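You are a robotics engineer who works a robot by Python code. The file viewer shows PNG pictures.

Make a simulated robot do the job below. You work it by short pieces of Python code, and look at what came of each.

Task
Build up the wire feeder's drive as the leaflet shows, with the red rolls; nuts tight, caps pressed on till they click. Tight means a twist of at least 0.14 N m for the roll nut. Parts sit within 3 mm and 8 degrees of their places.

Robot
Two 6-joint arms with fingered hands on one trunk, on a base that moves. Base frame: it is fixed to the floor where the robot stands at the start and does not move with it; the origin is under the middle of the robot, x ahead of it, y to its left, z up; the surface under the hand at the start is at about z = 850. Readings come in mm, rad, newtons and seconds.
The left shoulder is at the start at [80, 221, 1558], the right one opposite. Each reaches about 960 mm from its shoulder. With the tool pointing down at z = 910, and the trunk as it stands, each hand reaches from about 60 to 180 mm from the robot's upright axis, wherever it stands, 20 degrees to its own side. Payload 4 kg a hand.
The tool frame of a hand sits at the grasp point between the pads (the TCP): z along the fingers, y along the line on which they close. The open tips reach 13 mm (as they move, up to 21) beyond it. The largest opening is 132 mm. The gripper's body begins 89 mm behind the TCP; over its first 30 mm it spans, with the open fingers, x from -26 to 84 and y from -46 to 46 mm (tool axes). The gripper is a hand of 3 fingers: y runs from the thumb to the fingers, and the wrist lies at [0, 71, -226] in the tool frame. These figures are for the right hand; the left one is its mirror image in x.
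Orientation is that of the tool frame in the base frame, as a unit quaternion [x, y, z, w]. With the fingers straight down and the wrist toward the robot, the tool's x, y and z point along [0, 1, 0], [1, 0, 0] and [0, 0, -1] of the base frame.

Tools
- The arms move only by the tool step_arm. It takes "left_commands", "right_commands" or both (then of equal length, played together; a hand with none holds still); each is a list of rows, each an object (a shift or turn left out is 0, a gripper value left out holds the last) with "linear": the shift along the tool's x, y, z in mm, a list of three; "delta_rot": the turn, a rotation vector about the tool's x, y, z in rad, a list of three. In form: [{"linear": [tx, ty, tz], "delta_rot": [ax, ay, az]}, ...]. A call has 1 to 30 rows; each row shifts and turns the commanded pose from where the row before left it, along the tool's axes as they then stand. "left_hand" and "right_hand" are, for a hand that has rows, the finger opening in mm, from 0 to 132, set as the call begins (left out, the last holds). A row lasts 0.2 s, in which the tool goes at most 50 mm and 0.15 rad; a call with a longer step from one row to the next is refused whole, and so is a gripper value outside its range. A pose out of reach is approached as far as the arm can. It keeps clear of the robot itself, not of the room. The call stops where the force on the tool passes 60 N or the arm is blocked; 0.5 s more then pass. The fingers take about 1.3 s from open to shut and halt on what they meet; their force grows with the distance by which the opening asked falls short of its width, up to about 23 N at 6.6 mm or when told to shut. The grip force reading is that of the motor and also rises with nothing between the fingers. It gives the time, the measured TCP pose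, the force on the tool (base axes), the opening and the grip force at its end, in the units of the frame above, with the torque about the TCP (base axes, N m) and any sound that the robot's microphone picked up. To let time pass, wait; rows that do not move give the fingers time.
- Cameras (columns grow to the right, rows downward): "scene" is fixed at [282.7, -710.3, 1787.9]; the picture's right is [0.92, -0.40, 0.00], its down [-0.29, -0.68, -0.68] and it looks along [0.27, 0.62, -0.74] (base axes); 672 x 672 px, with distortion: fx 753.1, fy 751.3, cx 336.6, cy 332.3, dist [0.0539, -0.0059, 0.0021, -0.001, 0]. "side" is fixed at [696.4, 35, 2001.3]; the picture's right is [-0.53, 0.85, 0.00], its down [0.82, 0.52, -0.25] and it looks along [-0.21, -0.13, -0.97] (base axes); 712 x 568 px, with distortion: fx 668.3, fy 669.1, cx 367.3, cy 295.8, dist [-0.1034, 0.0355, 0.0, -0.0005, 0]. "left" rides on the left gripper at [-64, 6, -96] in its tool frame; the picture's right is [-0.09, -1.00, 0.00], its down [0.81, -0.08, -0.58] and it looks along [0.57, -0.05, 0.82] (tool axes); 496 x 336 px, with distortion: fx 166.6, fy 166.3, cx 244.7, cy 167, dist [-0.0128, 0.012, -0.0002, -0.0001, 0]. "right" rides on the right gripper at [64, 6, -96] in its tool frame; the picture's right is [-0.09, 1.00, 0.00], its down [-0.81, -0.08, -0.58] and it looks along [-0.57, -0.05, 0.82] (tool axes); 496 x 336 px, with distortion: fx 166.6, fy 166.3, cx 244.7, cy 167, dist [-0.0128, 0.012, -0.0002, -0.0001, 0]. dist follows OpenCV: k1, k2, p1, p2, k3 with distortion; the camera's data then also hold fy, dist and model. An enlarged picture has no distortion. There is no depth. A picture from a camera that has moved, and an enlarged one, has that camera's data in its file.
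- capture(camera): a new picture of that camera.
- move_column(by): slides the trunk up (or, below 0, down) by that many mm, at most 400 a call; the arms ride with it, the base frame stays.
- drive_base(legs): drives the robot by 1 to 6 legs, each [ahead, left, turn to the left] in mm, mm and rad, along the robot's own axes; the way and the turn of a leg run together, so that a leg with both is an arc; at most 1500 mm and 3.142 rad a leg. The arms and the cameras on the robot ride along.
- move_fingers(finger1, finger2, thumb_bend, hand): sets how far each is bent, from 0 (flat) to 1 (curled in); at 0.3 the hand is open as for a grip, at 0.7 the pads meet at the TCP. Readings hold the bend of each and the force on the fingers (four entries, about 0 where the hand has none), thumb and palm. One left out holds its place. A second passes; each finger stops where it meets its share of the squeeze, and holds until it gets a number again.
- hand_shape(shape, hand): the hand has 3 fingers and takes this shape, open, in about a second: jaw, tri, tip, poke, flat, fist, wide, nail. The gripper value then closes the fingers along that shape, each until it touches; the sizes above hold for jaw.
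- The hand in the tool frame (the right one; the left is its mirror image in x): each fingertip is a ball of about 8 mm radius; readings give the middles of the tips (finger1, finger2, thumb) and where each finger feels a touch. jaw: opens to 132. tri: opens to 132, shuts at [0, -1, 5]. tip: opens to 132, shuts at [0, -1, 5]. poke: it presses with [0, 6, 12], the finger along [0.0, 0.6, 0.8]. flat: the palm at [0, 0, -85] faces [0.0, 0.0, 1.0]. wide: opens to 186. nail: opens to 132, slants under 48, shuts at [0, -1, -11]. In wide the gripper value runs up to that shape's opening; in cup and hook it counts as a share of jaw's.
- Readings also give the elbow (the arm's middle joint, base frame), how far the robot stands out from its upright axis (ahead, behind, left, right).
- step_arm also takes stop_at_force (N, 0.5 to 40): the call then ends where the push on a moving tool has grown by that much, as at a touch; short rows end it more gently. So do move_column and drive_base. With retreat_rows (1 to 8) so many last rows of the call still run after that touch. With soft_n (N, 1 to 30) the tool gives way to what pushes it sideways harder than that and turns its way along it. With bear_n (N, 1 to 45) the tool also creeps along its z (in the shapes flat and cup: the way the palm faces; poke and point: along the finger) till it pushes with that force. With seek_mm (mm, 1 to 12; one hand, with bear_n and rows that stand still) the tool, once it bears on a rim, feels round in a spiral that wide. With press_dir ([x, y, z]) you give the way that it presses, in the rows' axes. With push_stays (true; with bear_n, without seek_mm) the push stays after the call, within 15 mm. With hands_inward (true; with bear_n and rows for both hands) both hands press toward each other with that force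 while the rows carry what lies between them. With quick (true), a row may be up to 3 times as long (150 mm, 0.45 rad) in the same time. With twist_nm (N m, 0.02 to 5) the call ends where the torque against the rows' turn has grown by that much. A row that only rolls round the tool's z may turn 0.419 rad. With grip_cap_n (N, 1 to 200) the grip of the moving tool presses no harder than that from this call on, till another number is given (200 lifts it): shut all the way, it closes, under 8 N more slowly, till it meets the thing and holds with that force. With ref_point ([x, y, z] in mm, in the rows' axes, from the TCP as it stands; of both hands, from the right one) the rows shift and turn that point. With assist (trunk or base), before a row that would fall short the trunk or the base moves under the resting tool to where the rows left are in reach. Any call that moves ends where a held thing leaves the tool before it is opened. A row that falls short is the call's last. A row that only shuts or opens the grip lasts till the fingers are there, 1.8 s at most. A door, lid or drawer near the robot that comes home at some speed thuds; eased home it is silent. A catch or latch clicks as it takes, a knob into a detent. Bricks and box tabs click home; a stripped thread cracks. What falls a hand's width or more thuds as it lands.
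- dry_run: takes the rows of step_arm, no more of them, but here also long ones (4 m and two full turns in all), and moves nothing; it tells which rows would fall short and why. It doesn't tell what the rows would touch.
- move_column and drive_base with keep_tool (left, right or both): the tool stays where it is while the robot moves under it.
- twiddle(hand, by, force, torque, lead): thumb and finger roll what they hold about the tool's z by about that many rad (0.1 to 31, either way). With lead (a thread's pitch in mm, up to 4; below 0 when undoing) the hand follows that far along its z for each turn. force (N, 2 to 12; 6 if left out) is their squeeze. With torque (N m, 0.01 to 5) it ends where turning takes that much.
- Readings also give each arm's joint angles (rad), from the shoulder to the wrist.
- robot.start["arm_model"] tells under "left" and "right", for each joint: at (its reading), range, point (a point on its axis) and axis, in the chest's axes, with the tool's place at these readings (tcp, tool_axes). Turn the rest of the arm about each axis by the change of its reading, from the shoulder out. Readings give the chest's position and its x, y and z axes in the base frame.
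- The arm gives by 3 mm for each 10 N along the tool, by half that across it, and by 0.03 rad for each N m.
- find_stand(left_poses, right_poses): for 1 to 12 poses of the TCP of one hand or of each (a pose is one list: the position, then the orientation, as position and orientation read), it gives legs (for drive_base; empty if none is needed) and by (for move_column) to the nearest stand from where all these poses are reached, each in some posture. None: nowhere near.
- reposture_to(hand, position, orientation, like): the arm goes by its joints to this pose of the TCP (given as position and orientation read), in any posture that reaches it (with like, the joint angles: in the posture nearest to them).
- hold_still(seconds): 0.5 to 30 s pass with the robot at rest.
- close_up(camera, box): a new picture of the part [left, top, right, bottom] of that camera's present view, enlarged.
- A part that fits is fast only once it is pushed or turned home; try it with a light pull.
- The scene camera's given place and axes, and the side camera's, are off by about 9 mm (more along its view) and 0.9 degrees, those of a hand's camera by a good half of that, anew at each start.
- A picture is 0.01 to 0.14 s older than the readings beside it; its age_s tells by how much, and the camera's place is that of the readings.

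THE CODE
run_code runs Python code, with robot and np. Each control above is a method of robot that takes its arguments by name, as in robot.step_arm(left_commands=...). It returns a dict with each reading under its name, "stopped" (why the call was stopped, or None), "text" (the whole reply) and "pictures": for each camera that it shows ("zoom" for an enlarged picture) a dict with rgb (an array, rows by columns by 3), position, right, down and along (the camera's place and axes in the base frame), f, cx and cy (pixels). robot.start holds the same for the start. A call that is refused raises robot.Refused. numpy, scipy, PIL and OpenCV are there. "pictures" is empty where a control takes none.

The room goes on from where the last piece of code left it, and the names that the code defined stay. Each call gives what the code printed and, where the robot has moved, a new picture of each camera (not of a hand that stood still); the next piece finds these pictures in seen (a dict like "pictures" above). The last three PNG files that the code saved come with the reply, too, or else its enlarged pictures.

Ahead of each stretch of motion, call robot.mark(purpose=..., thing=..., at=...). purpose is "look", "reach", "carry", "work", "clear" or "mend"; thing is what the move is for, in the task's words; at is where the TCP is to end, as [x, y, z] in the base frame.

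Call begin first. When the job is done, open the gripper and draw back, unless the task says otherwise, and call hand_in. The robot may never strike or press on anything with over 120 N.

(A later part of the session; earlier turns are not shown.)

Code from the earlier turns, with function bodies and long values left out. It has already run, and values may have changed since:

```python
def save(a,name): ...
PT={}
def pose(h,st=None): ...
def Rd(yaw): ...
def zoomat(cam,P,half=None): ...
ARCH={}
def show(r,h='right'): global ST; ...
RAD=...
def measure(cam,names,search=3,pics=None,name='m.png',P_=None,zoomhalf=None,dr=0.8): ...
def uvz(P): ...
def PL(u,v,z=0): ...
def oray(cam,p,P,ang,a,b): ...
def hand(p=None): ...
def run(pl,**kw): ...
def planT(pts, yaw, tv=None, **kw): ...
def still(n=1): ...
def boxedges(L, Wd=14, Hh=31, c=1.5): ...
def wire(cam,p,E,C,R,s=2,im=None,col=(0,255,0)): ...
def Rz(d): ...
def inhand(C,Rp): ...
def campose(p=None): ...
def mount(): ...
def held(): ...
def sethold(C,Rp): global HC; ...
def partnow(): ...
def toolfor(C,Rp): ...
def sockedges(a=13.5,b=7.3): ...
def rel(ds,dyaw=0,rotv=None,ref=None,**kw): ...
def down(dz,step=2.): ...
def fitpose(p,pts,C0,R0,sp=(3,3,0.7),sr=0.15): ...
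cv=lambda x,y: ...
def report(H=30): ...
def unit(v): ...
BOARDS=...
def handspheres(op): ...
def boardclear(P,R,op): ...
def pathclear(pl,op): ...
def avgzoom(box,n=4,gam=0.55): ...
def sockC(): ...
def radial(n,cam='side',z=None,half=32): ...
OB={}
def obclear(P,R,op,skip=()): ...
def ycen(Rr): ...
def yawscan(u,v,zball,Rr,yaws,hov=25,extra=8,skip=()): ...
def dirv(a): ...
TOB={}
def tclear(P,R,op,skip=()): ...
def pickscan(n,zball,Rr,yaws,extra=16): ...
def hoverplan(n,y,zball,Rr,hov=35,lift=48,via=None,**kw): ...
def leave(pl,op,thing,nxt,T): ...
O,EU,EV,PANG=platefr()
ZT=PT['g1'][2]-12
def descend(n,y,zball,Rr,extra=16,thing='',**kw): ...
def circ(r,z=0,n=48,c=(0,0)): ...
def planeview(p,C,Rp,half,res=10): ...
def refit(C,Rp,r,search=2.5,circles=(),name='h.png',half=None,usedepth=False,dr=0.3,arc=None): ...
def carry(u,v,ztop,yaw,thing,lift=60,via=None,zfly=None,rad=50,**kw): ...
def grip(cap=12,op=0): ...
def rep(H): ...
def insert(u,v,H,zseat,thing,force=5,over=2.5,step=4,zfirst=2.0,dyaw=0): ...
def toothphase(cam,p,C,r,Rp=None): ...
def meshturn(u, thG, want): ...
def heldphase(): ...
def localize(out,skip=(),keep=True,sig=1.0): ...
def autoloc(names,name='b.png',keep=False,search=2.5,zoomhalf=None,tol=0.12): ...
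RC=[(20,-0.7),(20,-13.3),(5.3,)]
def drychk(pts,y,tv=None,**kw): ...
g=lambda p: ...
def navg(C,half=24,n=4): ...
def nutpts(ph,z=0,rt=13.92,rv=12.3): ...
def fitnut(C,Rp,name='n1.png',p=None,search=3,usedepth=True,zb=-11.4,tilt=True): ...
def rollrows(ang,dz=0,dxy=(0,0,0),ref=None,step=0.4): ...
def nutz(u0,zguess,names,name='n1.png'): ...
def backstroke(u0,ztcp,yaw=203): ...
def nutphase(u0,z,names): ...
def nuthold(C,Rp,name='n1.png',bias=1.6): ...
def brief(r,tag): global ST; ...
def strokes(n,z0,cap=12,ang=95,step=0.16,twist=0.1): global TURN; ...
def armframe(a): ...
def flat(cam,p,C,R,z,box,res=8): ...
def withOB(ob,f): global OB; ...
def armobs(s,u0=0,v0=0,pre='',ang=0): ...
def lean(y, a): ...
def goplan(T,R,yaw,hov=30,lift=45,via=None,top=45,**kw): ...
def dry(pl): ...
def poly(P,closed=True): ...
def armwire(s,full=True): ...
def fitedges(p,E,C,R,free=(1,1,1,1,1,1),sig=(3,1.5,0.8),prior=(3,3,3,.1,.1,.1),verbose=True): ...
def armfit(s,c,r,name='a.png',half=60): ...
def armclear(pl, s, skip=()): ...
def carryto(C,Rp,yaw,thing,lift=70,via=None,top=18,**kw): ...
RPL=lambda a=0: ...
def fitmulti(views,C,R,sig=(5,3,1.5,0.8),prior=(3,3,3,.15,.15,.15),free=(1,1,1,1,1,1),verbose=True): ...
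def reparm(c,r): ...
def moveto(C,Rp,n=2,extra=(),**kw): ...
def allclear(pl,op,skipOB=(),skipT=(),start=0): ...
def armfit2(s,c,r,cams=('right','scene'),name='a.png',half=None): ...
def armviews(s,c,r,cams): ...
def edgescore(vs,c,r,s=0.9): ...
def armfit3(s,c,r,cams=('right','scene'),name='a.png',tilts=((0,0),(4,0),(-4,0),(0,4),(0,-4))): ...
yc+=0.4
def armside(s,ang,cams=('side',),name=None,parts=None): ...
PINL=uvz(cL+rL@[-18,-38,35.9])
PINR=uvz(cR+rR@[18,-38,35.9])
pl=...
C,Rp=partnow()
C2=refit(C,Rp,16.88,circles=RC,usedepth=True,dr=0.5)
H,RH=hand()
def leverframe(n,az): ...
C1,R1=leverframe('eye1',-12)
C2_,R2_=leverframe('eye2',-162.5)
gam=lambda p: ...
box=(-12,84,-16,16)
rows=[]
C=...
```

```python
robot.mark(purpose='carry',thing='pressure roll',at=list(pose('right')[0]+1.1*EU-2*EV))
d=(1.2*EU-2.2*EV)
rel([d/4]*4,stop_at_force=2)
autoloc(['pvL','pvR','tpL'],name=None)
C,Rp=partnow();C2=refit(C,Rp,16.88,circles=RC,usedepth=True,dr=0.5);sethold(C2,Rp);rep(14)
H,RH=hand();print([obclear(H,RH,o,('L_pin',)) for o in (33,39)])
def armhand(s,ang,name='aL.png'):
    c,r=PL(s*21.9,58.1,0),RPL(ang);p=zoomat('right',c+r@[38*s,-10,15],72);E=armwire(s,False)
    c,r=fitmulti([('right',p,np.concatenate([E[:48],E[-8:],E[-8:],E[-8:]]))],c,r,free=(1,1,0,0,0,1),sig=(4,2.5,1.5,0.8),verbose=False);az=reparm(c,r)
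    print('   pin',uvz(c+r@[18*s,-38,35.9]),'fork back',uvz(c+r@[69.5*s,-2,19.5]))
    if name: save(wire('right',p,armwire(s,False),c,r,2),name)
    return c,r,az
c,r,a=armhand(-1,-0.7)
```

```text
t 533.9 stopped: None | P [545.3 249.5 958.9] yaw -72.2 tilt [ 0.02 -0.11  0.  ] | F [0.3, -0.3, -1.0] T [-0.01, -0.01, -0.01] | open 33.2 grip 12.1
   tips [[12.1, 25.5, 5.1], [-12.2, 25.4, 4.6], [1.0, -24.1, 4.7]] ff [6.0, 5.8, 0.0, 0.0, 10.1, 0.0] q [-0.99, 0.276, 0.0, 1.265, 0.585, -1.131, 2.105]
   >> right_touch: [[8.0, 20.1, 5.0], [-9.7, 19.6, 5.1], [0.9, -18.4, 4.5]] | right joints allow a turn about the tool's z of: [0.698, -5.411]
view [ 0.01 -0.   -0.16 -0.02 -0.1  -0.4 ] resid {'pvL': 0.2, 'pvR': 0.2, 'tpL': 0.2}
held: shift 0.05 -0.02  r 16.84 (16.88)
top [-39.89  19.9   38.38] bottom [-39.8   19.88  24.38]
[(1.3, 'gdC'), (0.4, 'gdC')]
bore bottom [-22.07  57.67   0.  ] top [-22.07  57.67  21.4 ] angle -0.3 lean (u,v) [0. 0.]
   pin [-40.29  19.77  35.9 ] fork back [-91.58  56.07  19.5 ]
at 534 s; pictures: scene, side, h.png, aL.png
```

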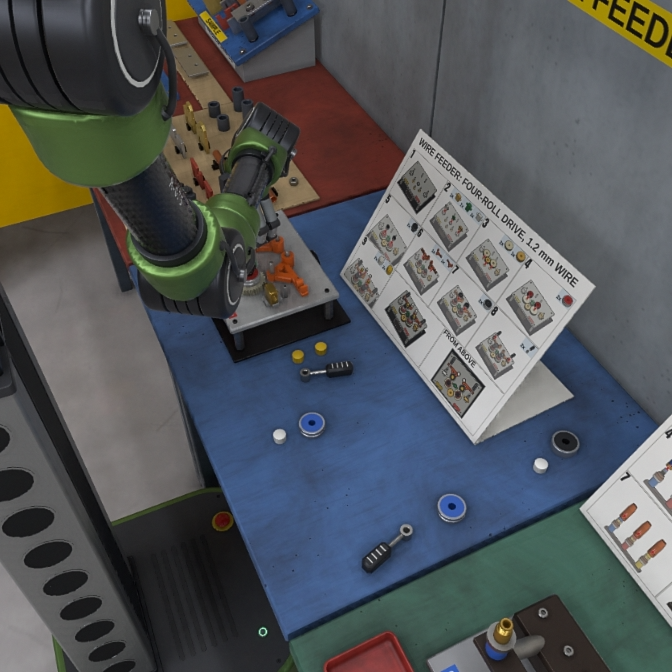

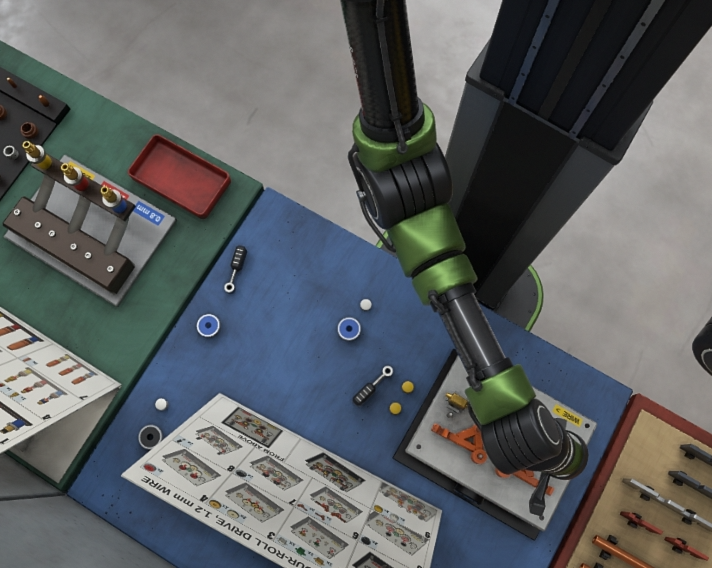

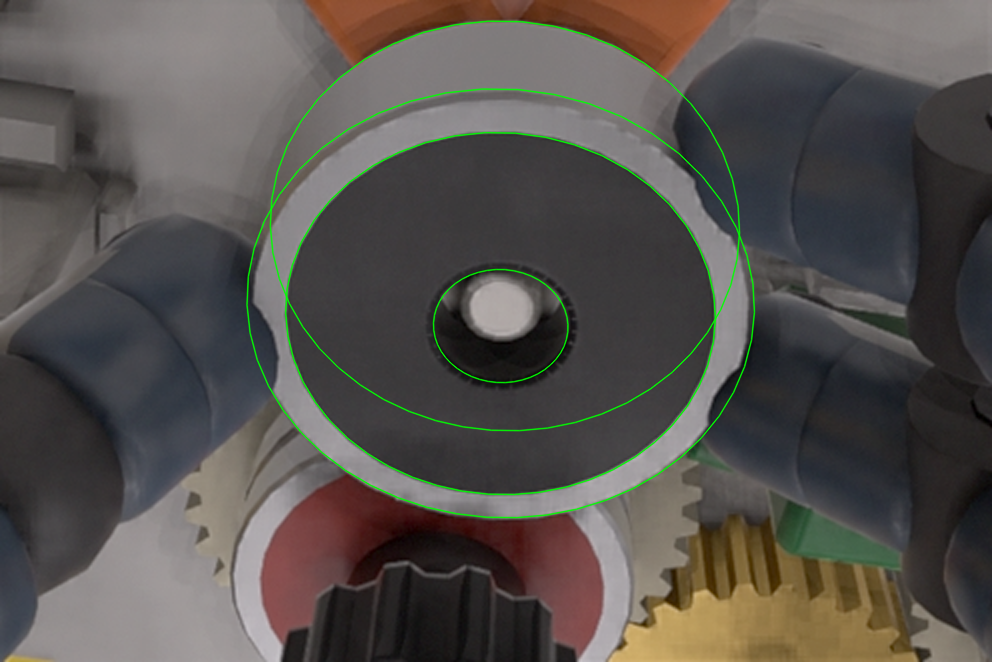

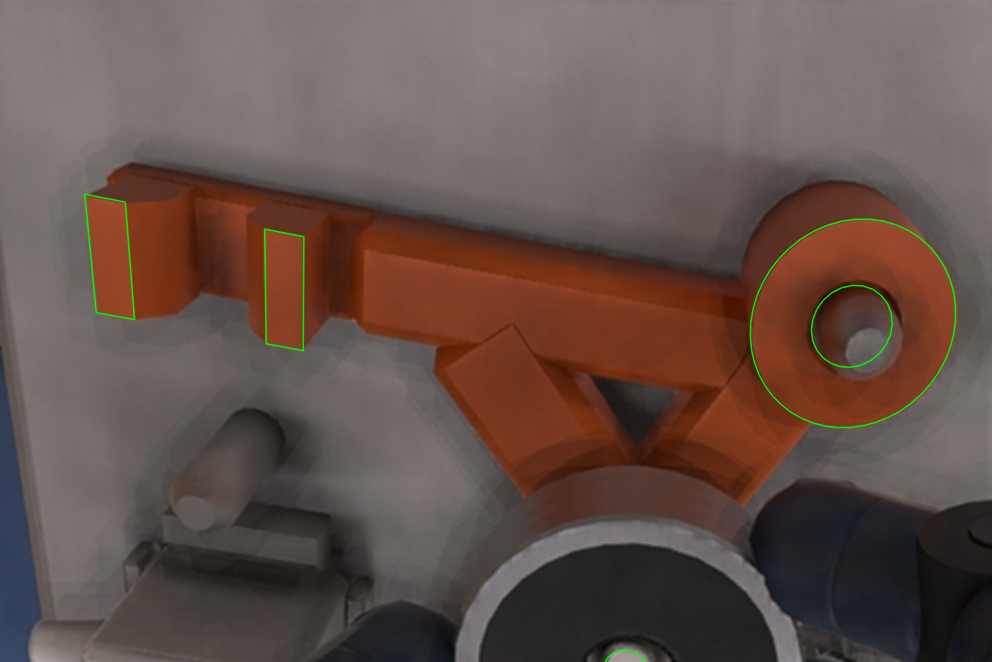

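```python
robot.mark(purpose='clear',thing='pressure roll',at=list(pose('right')[0]+[0,0,40]))
show(robot.step_arm(right_commands=still(2),right_hand=41))
autoloc(['pvL','pvR','tpL'],name=None)
C2=refit(PL(-40,20,26.6),np.eye(3),16.88,circles=RC,usedepth=True,dr=0.8);print(uvz(C2))
```

```text
t 535.2 stopped: None | P [543.  248.7 958.4] yaw -72.2 tilt [ 0.02 -0.11  0.  ] | F [-0.4, 0.9, -0.1] T [0.02, -0.03, 0.04] | open 40.8 grip 0.1
   tips [[11.9, 28.2, 4.2], [-12.0, 28.7, 5.4], [-0.3, -29.3, 3.8]] ff [0.0, 0.0, 0.1, 0.0, 0.0, 0.0] q [-0.991, 0.274, 0.0, 1.269, 0.585, -1.131, 2.105]
   >> right joints allow a turn about the tool's z of: [0.698, -5.411]
view [ 1.29 -1.2  -0.22  0.51  0.57 -0.35] resid {'pvL': 0.2, 'pvR': 0.3, 'tpL': 0.1}
held: shift -0.54 -0.71  r 16.92 (16.88)
[-39.34  19.61  26.9 ]
at 535 s; pictures: scene, right, side, h.png
```

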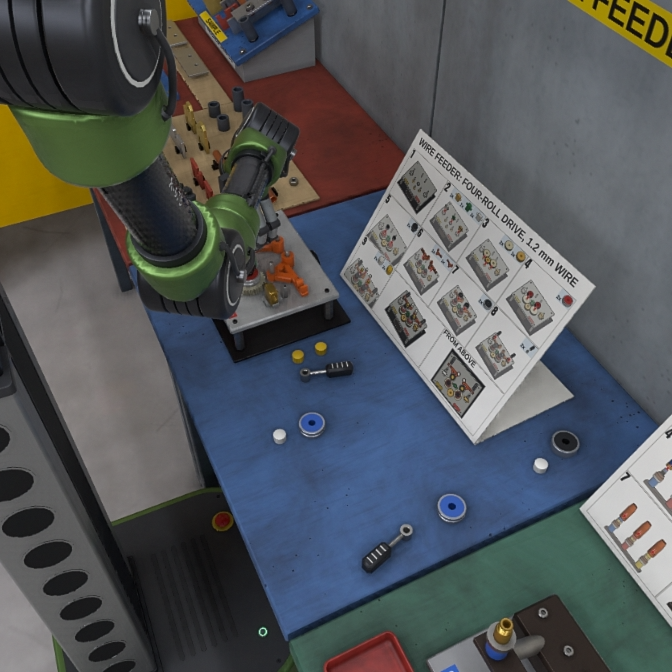

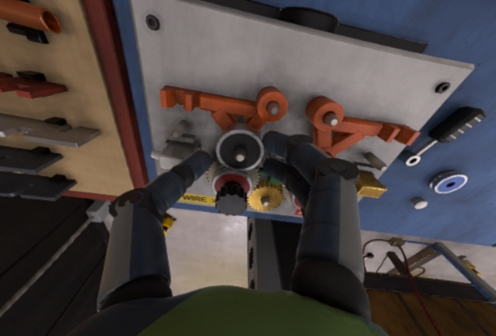

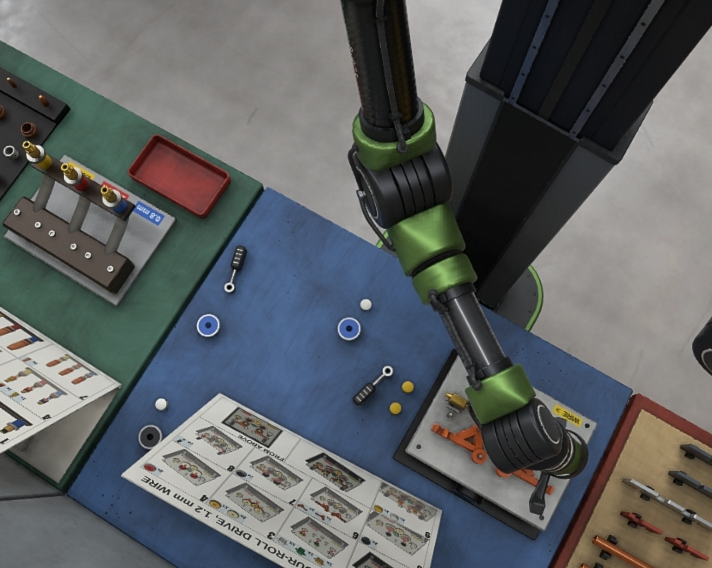

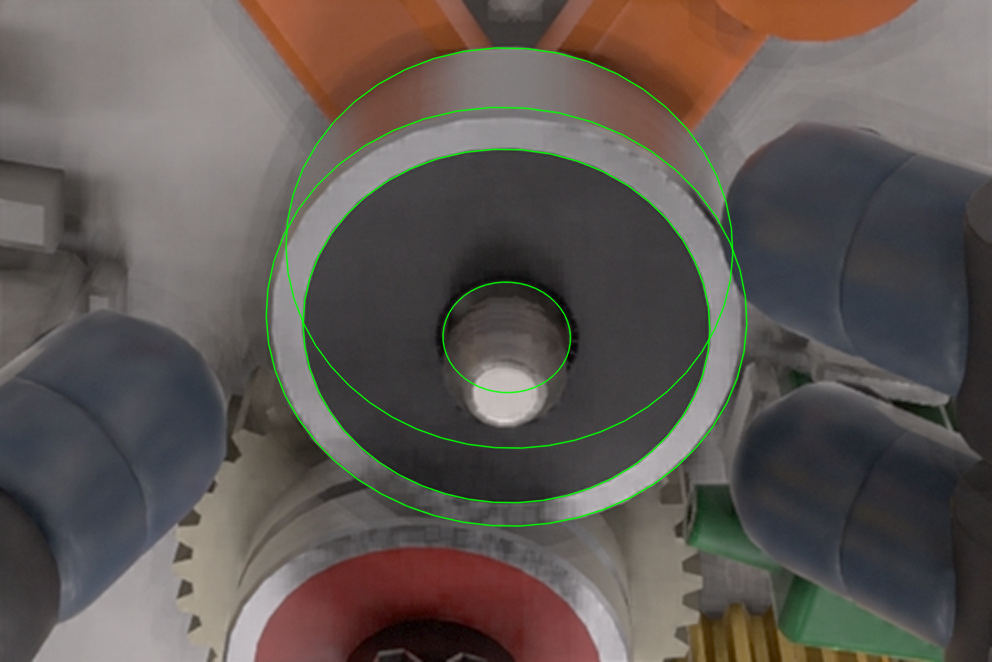

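```python
for k in list(OB):
    if k.startswith('L_'): OB.pop(k)
OB.update(armobs(-1,-21.9,58.1,'L_',0));OB['prL']=('c',-40,20,20,12.6,26.7)
for yk in (-92,-100,-106,-112):
    R=Rd(yk);TK=np.r_[PT['blk2'][:2],ZT+9.3]-R@[0,yc,4.5]
    pl=goplan(TK,R,yk,hov=0,lift=36,via=[[590,20,990],[640,-235,945],[740,-292,925]],top=48,rad=30,verbose=False)
    print(yk,pathclear(pl,45),boardclear(TK,R,46),tclear(TK,R,46,('blk2',)),pl['worst']);dry(pl)
print(BOARDS)
```

```text
-92 (3.5, 25.3) [(25.6, 36), (26.9, 38)] (24.9, 'wc2') (np.float64(0.18), 3, 19)
20 right hand would fall short: row 19, 20 (row 19: the arm is stretched; short by 16.0 mm and 0.0 rad; the last pose is in reach with the trunk moved by -150.0 mm; with assist the robot looks for a place from which the rows are in reach)
-100 (0.7, 32.3) [(25.7, 36), (34.3, 8)] (20.6, 'wc2') (np.float64(0.18), 3, 19)
20 right hand would fall short: row 19, 20 (row 19: the arm is stretched; short by 6.0 mm and 0.0 rad; the last pose is in reach with the trunk moved by -150.0 mm; with assist the robot looks for a place from which the rows are in reach)
-106 (0.9, 32.6) [(25.8, 36), (33.1, 8)] (17.5, 'wc2') (np.float64(0.18), 3, 19)
20 right hand would fall short: row 20 (row 20: the arm is stretched; short by 11.0 mm and 0.0 rad; the last pose is in reach with the trunk moved by -100.0 mm; with assist the robot looks for a place from which the rows are in reach)
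-112 (2.9, 33.1) [(25.9, 36), (32.9, 8)] (14.1, 'wc2') (np.float64(0.18), 3, 19)
20 right hand would fall short: row 20 (row 20: the arm is stretched; short by 4.0 mm and 0.0 rad; the last pose is in reach with the trunk moved by -100.0 mm; with assist the robot looks for a place from which the rows are in reach)
[(array([ 719.42, -227.74,  856.77]), array([0.5 , 0.04, 0.87]), np.float64(299.3087572660374), array([-0.09,  1.  ,  0.  ]), np.float64(416.54341763975344)), (array([ 797.85, -378.51,  857.12]), array([0.5 , 0.02, 0.86]), 320, array([ 0.04, -1.  ,  0.  ]), 420)]
at 535 s; pictures: scene, side
```

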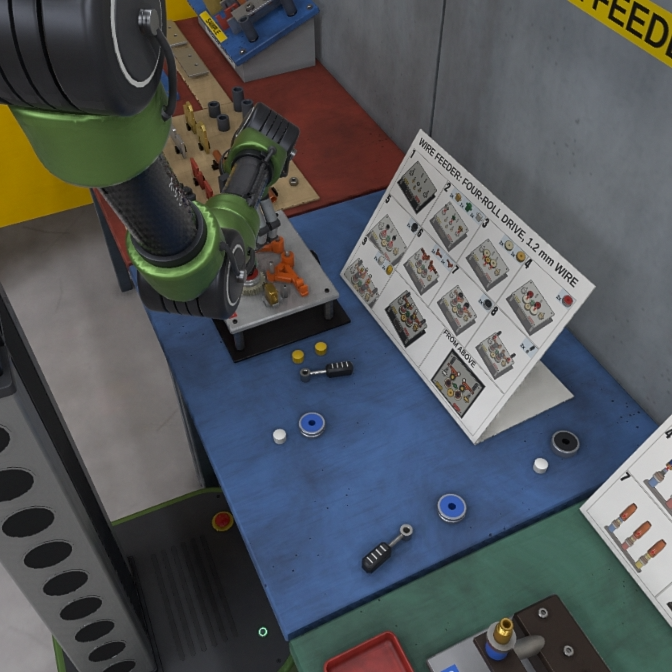

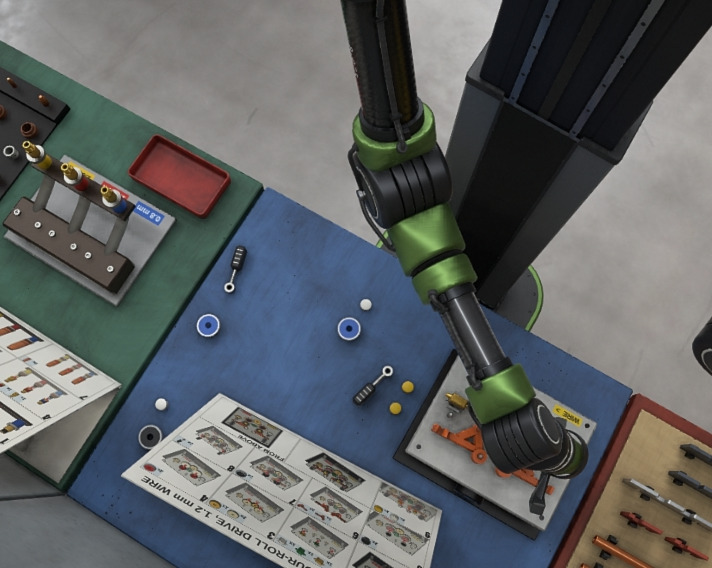

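```python
for yk in (-116,-120,-124):
    R=Rd(yk);TK=np.r_[PT['blk2'][:2],ZT+9.3]-R@[0,yc,4.5]
    pl=goplan(TK+[2,0,-1],R,yk,hov=0,lift=36,via=[[570,20,990],[625,-255,940],[740,-302,920],[800,-296,912]],top=45,rad=50,verbose=False)
    print(yk,pathclear(pl,45),boardclear(TK,R,46),tclear(TK,R,46,('blk2',)),tclear(TK,R,43,('blk2',)),pl['worst']);dry(pl)
```

```text
-116 (17.3, 32.7) [(26.0, 36), (33.4, 8)] (11.8, 'wc2') (12.1, 'wc2') (np.float64(0.18), 3, 20)
21 every row is in reach
-120 (20.0, 29.1) [(26.1, 36), (34.4, 8)] (9.7, 'wc2') (10.1, 'wc2') (np.float64(0.18), 3, 20)
21 every row is in reach
-124 (19.6, 25.8) [(26.1, 36), (35.8, 8)] (7.8, 'wc2') (8.1, 'wc2') (np.float64(0.26), 3, 20)
21 every row is in reach
at 535 s; pictures: scene, side
```

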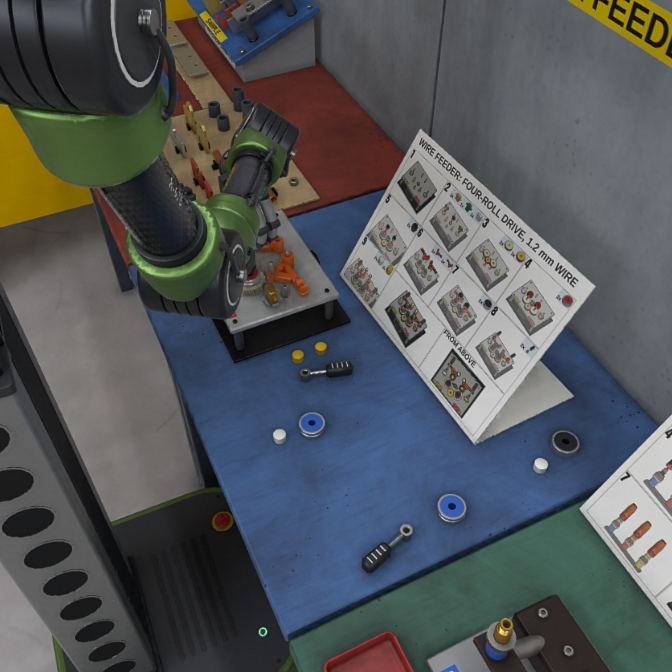

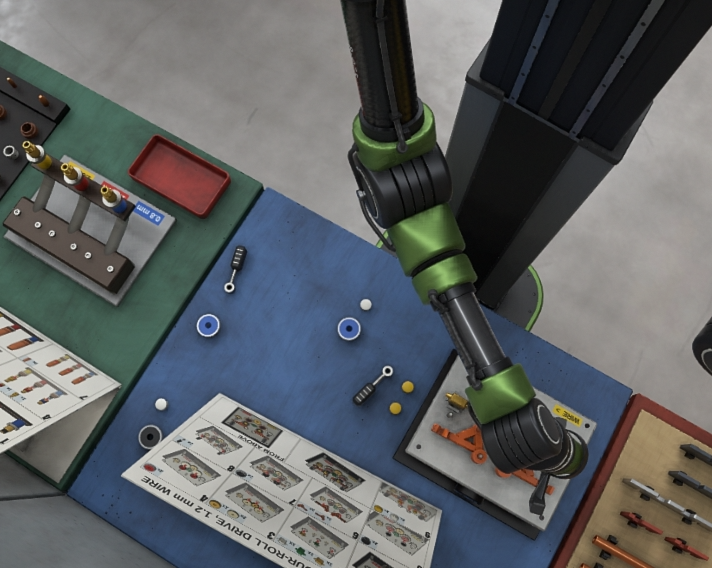

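```python
yk=-120;R=Rd(yk);TK=np.r_[PT['blk2'][:2],ZT+9.3]-R@[0,yc,4.5]
pl=goplan(TK,R,yk,hov=28,lift=36,via=[[565,20,990],[615,-265,940],[735,-305,920],[795,-298,912]],top=17,rad=50)
print(pathclear(pl,41));allclear(pl,41,(),('blk2',))
robot.mark(purpose='reach',thing='pressure roll',at=list(TK))
run(pl)
m=measure('right',['blk2','wc2','blue2'],4,name='b.png',dr=0.3)
p=zoomat('side',PL(0,25,15),110);save((255*(p['rgb']/255)**0.8).astype(np.uint8),'s2.png')
```

```text
plan right: 21 rows, L 789, tilt max 0 deg, worst margin (np.float64(0.41), 5, 13), ik err 0.0, q end [ 0.24  0.53  0.    0.66  0.77 -1.1   1.52]
(18.7, 29.0)
clear: plate (-0.6, 'gdC') 0 table (18.1, 'leaflet0') 17 [-0.6, 3.1, 8.5, 14.2, 15.9, 15.5, 17.5, 19.2, 19.3]
t 540.0 stopped: None | P [ 844.7 -281.8  893. ] yaw -120.0 tilt [-0.08  0.14  0.  ] | F [0.9, 0.9, 0.7] T [-0.01, 0.01, -0.02] | open 41.4 grip 0.0
   tips [[11.9, 28.2, 4.2], [-11.8, 28.7, 5.3], [-0.3, -29.3, 3.8]] ff [0.0, 0.1, 0.1, 0.1, 0.1, 0.0] q [0.237, 0.501, 0.0, 0.717, 0.756, -1.121, 1.55]
   >> right joints allow a turn about the tool's z of: [1.047, -0.349]
at 540 s; pictures: scene, right, side, b.png, s2.png
```

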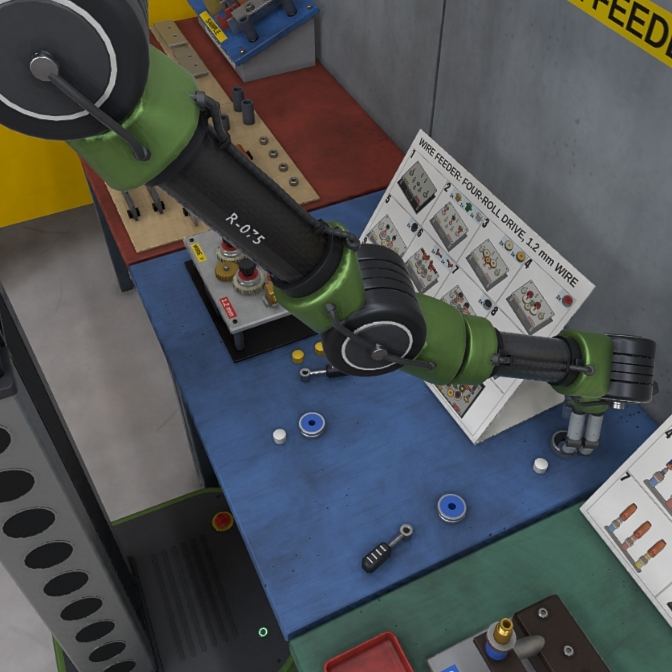

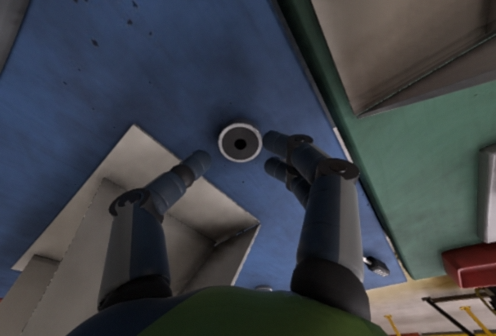

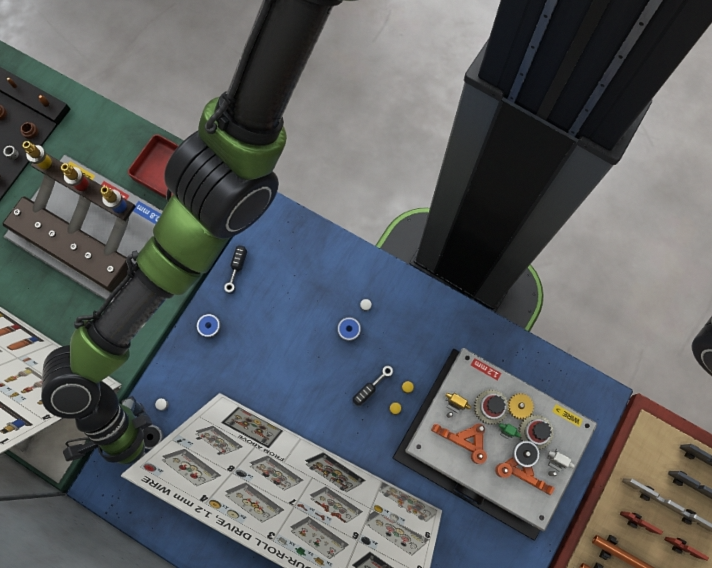

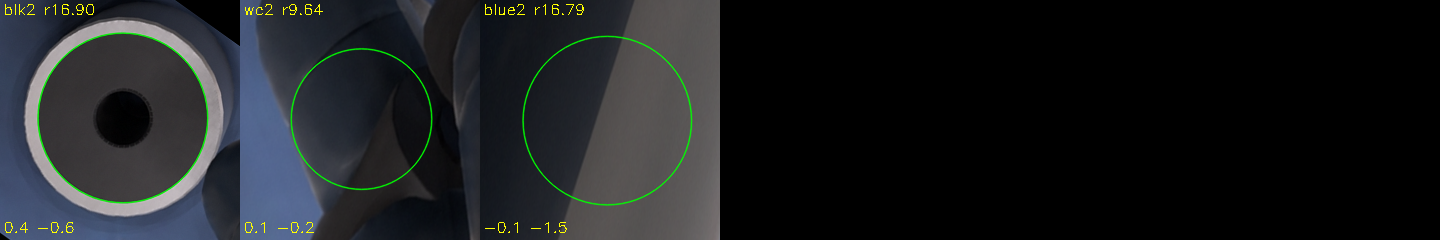

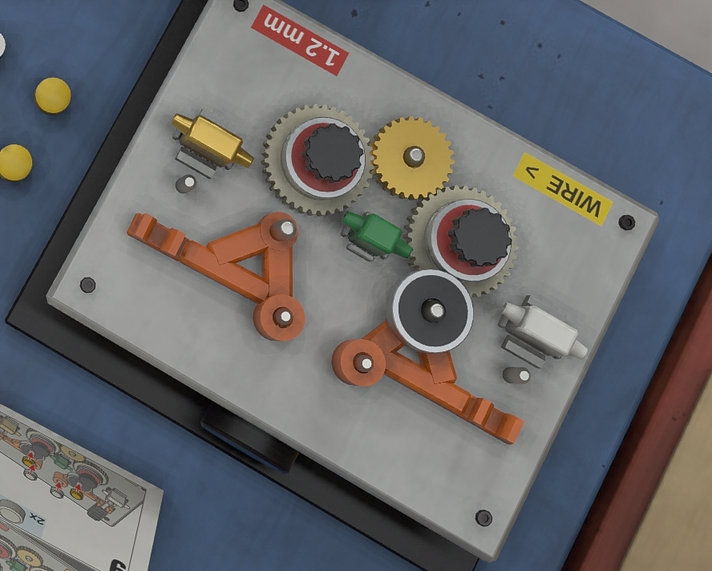

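```python
localize(m,skip=['wc2','blue2'],keep=False)
cL,rL,aL=armside(-1,0,parts=True)
run(planT([TK+[0,0,16],TK+[0,0,0.3]],yk,d1=12,v=14),right_hand=46,stop_at_force=2)
m=measure('right',['blk2'],4,name='b.png',dr=0.5);localize(m,keep=False);print(hand()[0]-TK,m['blk2'][4])
```

```text
view [-0.2   0.5   0.05 -0.41 -0.18 -0.03] resid {'blk2': 0.1}
bore bottom [-22.17  57.76   0.  ] top [-22.17  57.76  21.4 ] angle 0.7 lean (u,v) [0. 0.]
   pin [-39.68  19.53  35.9 ] fork back [-91.64  54.86  19.5 ]
plan right: 3 rows, L 28, tilt max 0 deg, worst margin (np.float64(0.28), 3, 2), ik err 0.0, q end [ 0.24  0.66  0.    0.31  0.86 -0.96  1.35]
t 542.1 stopped: stopped in row 3 (right hand): the force on the tool changed by as much as was asked; the commanded pose now lies on the row's line, as far along as the tool got | P [ 844.9 -281.7  864.7] yaw -120.0 tilt [-0.05  0.25  0.  ] | F [-1.2, -1.0, 0.4] T [0.01, -0.03, 0.02] | open 46.5 grip 0.0
   tips [[12.1, 31.0, 5.2], [-11.8, 30.9, 5.6], [0.1, -32.2, 4.3]] ff [0.5, 0.0, 0.0, 0.0, 0.6, 0.0] q [0.237, 0.614, 0.0, 0.415, 0.831, -0.99, 1.398]
   >> right_touch: [[13.8, 30.7, 14.0], -, [2.1, -34.6, 14.2]] | right joints allow a turn about the tool's z of: [1.047, 0.0] | stopped in row 3 (right hand): the force on the tool changed by as much as was asked; the commanded pose now lies on the row's line, as far along as the tool got
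view [-0.07 -0.11 -0.01  0.09 -0.06  0.  ] resid {'blk2': 0.0}
[-0.28  1.54 -1.82] 16.711000264334032
at 542 s; pictures: scene, right, side, b.png
```

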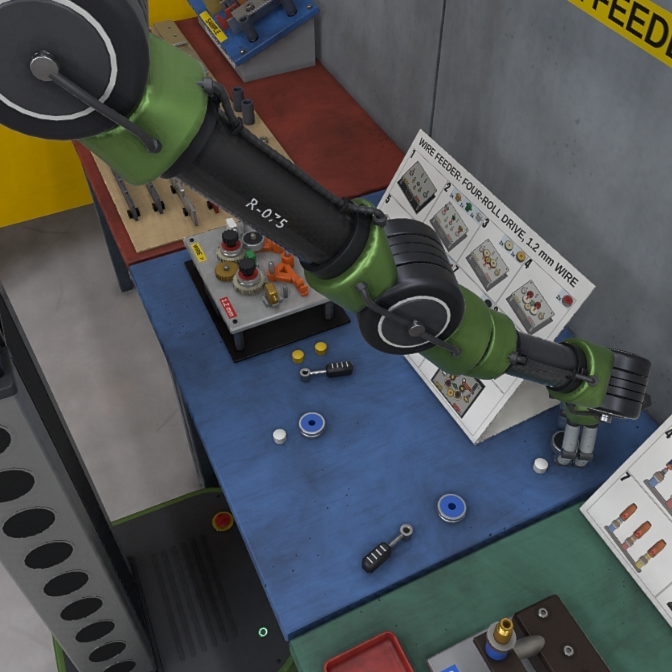

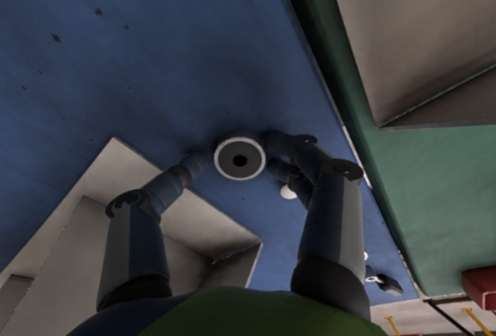

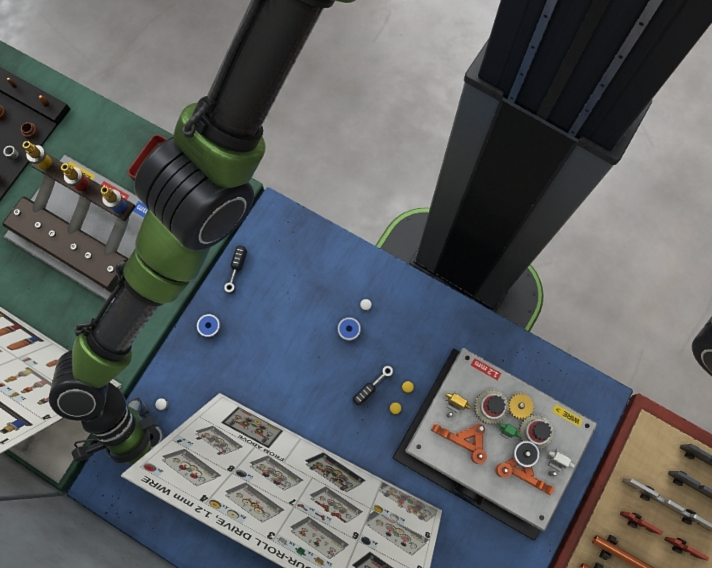

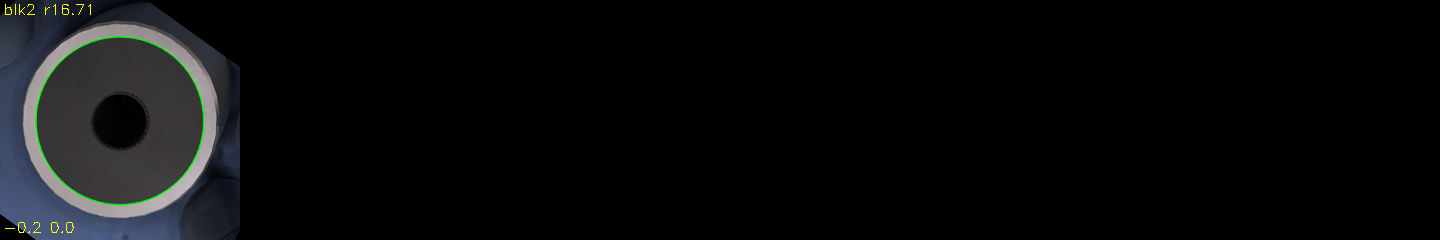

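```python
grip(12)
C=PT['blk2'].copy();Rp=np.eye(3)
C2=refit(C,Rp,16.88,circles=RC,usedepth=True,dr=0.5);sethold(C2,Rp);print(C2-C,held()[0]);TOB.pop('blk2',None)
pl=carryto(PL(PINR[0],PINR[1],36+6+14),Rz(-83+120),-83,'pressure roll',lift=45,via=[[795,-300,914],[735,-307,922],[615,-265,945],[565,20,998]],top=20,rad=50,d0=150)
dry(pl);allclear(pl,33);print(pathclear(pl,33));print([tuple(int(a) for a in P) for P in pl['Ps']])
```

```text
t 542.9 stopped: None | P [ 842.8 -281.8  865.1] yaw -120.0 tilt [0.03 0.11 0.  ] | F [-0.8, 0.0, 1.1] T [-0.07, 0.02, -0.04] | open 34.0 grip 8.8
   tips [[12.0, 24.4, 6.1], [-12.0, 25.7, 5.7], [0.6, -26.7, 4.7]] ff [1.7, 1.0, 0.1, 0.0, 1.2, 0.0] q [0.239, 0.606, 0.0, 0.435, 0.827, -0.997, 1.405]
   >> right_touch: [[11.7, 23.3, 13.0], [-7.3, 18.8, 5.1], [-0.7, -18.5, 5.8]] | right joints allow a turn about the tool's z of: [1.047, 0.0]
t 543.5 stopped: None | P [ 842.9 -281.7  864.7] yaw -120.0 tilt [-0.05  0.25  0.  ] | F [-0.6, 0.0, -0.4] T [-0.01, 0.0, -0.01] | open 33.8 grip 12.0
   tips [[12.2, 24.3, 5.7], [-12.0, 25.7, 5.7], [0.3, -22.9, 2.6]] ff [6.3, 4.6, 0.0, 0.1, 10.0, 0.0] q [0.237, 0.606, 0.0, 0.431, 0.826, -0.995, 1.405]
   >> right_touch: [[9.8, 20.5, 5.4], [-8.4, 20.1, 5.0], [-0.6, -17.9, 3.3]] | right joints allow a turn about the tool's z of: [1.047, 0.0]
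held: shift -0.93 0.09  r 16.96 (16.88)
[-0.66 -0.12  0.52] [ 0.8   1.9  -1.01]
plan right: 19 rows, L 722, tilt max 0 deg, worst margin (np.float64(0.46), 5, 6), ik err 0.0, q end [-0.88  0.07  0.    1.58  0.53 -1.18  2.25]
target [546.81 167.34 977.03] -82.92163462647486 [-0.17  0.23  0.  ]
19 every row is in reach
clear: plate (15.6, 'gdC') 19 table (10.0, 'wc2') 0 [99, 99, 99, 99, 99, 99, 99, 99, 99]
(22.2, 27.5)
[(842, -281, 864), (842, -281, 883), (827, -288, 910), (786, -301, 914), (744, -304, 920), (703, -296, 927), (663, -282, 935), (627, -260, 943), (609, -222, 952), (601, -181, 960), (594, -139, 967), (586, -97, 975), (579, -56, 983), (572, -14, 990), (565, 27, 995), (560, 70, 996), (554, 113, 996), (550, 148, 994), (548, 165, 987), (548, 166, 976)]
at 544 s; pictures: scene, right, side, h.png
```

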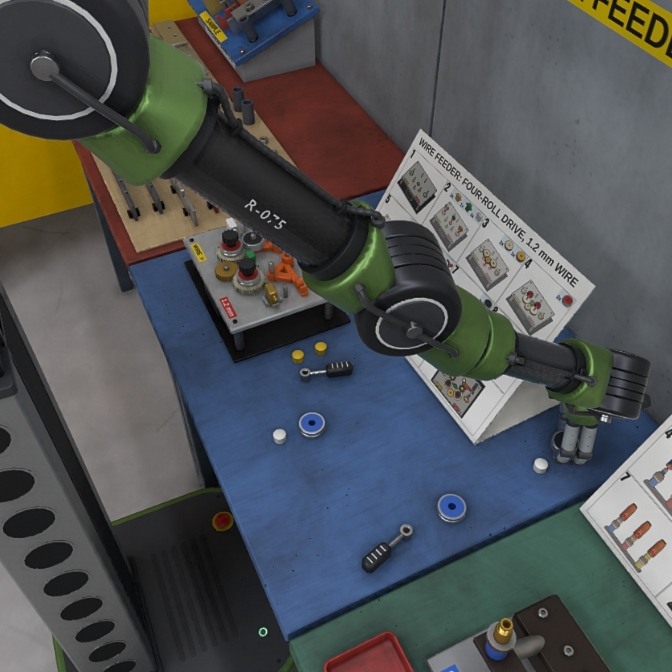

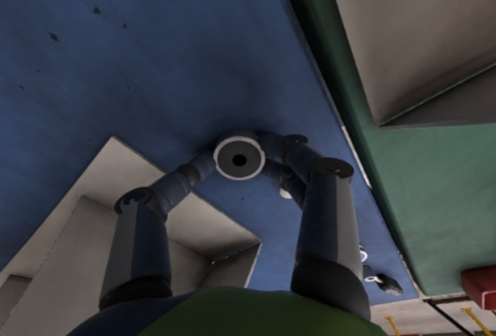

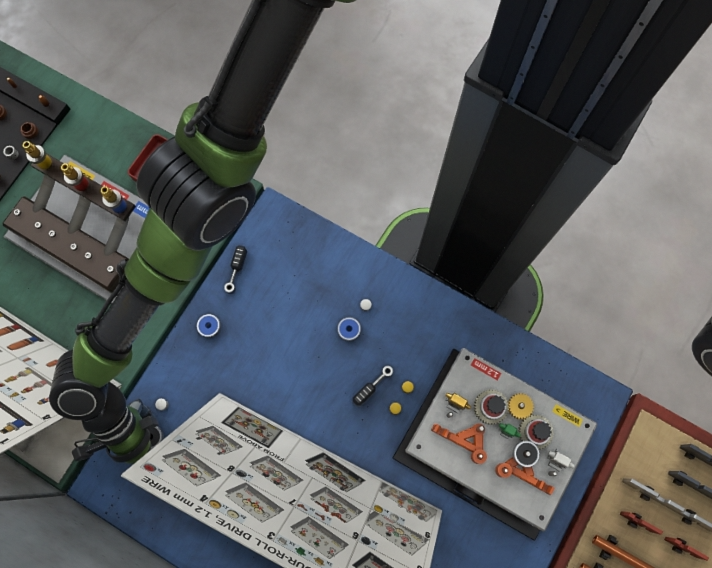

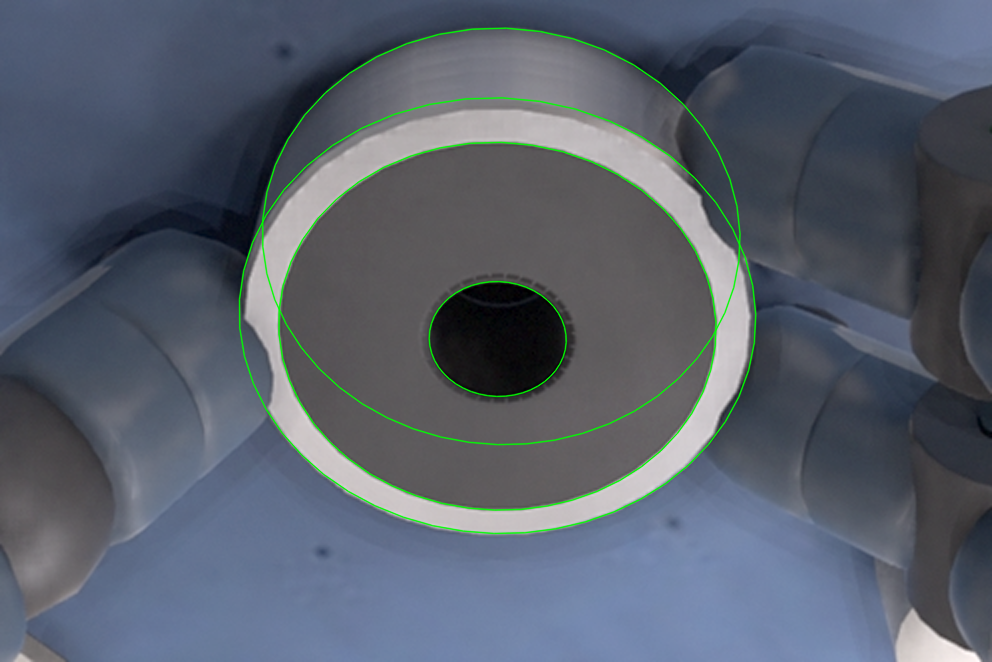

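```python
robot.mark(purpose='carry',thing='pressure roll',at=list(pl['T']))
run(pl)
autoloc(['pvL','pvR','tpR','sBR'])
C,Rp=partnow();C2=refit(C,Rp,16.88,circles=RC,usedepth=True,dr=0.5);sethold(C2,Rp);rep(14);print(PINR)
```

```text
t 547.8 stopped: None | P [546.5 168.1 977. ] yaw -82.9 tilt [-0.1  -0.24 -0.  ] | F [-0.5, 0.1, 0.2] T [-0.01, 0.02, 0.01] | open 33.7 grip 11.6
   tips [[12.2, 24.3, 5.7], [-12.2, 24.6, 4.8], [0.3, -22.9, 2.6]] ff [6.6, 4.6, 0.0, 0.1, 10.4, 0.1] q [-0.895, 0.059, 0.0, 1.597, 0.52, -1.176, 2.255]
   >> right_touch: [[9.0, 19.0, 4.6], [-7.7, 20.0, 4.7], [-0.5, -17.3, 3.1]] | right joints allow a turn about the tool's z of: [0.524, -1.396]
skipped ['tpR']
view [ 0.17  0.04 -0.78  0.37  0.69  0.  ] resid {'pvL': 0.2, 'pvR': 0.4, 'sBR': 0.3}
held: shift 0.36 -0.11  r 16.76 (16.88)
top [42.58 19.71 56.1 ] bottom [42.56 19.83 42.1 ]
[41.59 21.2  35.9 ]
at 548 s; pictures: scene, right, side, b.png, h.png
```

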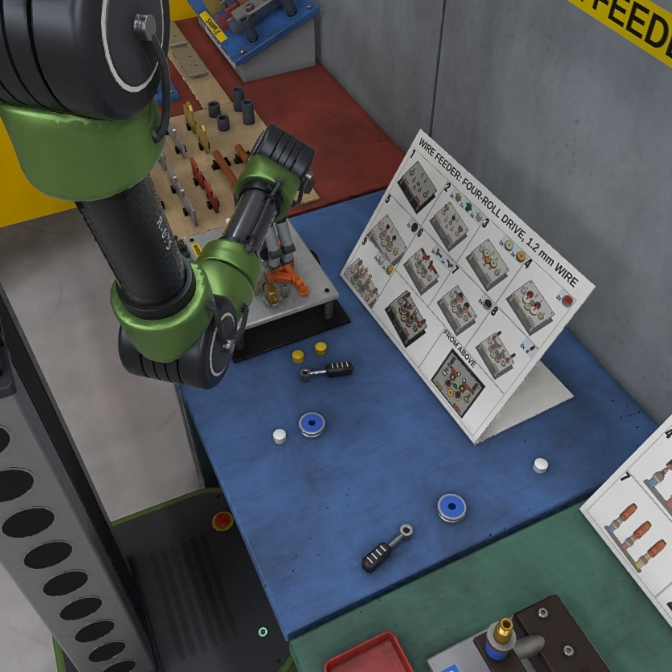

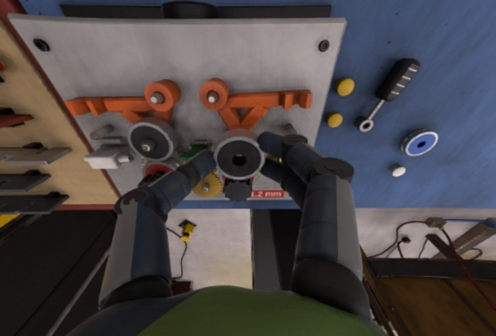

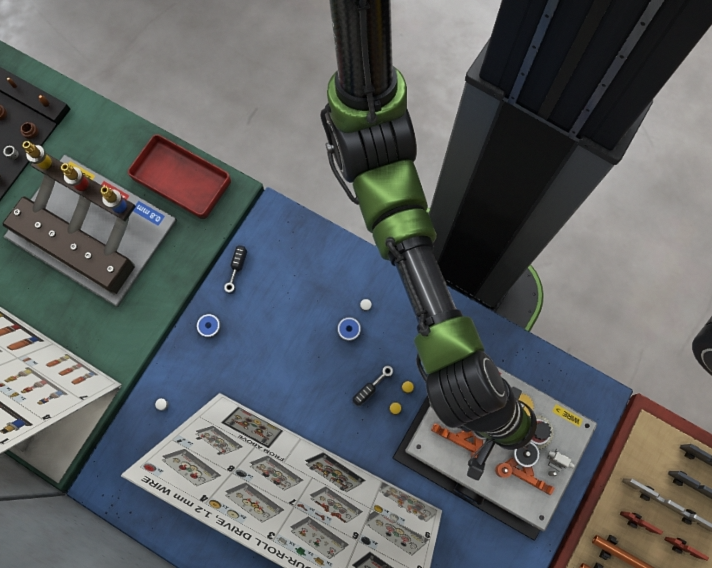

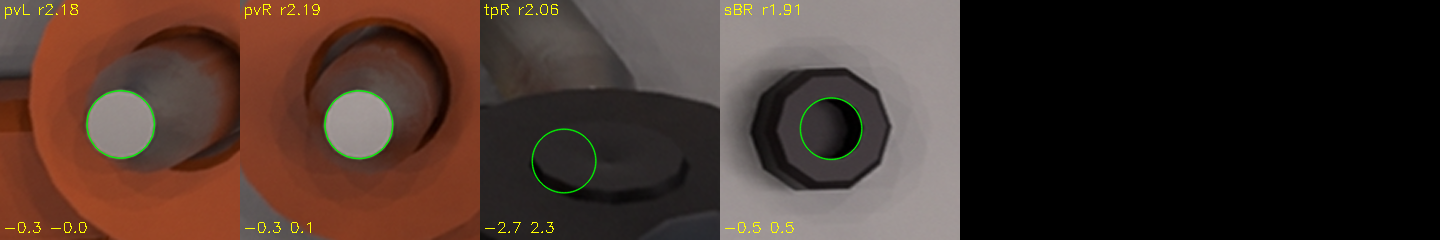

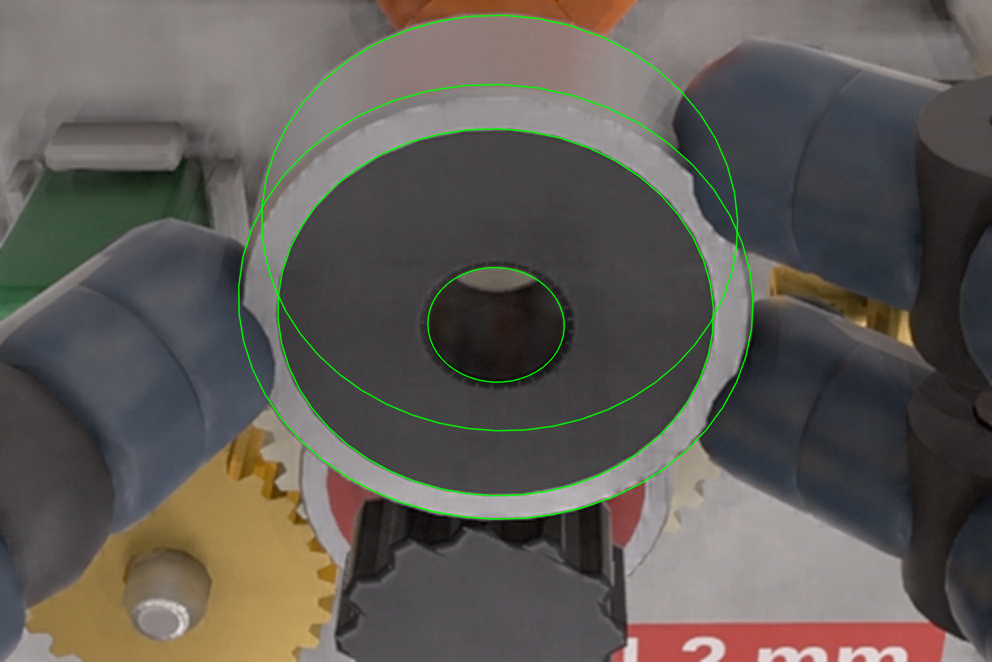

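```python
robot.mark(purpose='carry',thing='pressure roll',at=list(pose('right')[0]-[0,0,17]))
C,Rp=partnow()
moveto(PL(41.5,21.2,38.5+14),Rp,n=1,extra=down(14,2.5),stop_at_force=2.5)
autoloc(['pvL','pvR','sBR'],name=None)
C,Rp=partnow();C2=refit(C,Rp,16.88,circles=RC,usedepth=True,dr=0.5);sethold(C2,Rp);rep(14)
H,RH=hand();print([obclear(H,RH,o,('R_pin',)) for o in (33,40)])
c,r,a=armhand(1,2.5,'aR.png')
```

```text
t 549.7 stopped: None | P [548.7 166.7 958.7] yaw -82.9 tilt [ 0.01 -0.23  0.  ] | F [-0.3, -0.7, -0.4] T [-0.04, 0.0, 0.0] | open 33.8 grip 11.8
   tips [[12.2, 24.3, 5.7], [-12.2, 24.6, 4.8], [0.3, -22.9, 2.6]] ff [5.8, 5.4, 0.0, 0.1, 10.6, 0.0] q [-0.894, 0.066, 0.0, 1.536, 0.532, -1.131, 2.224]
   >> right_touch: [[9.3, 18.6, 4.9], [-8.4, 18.5, 5.3], [-0.6, -17.9, 3.0]] | right joints allow a turn about the tool's z of: [0.524, -1.571]
view [ 0.57  0.56 -0.84 -0.01  0.72  0.64] resid {'pvL': 0.1, 'pvR': 0.4, 'sBR': 0.3}
held: shift 0.10 0.14  r 16.98 (16.88)
top [41.31 22.13 38.92] bottom [41.28 22.21 24.92]
[(3.5, 'nzR'), (2.7, 'nzR')]
bore bottom [21.79 58.43  0.  ] top [21.79 58.43 21.4 ] angle 2.5 lean (u,v) [0. 0.]
   pin [41.43 21.25 35.9 ] fork back [91.32 59.47 19.5 ]
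at 550 s; pictures: scene, right, side, h.png, aR.png
```

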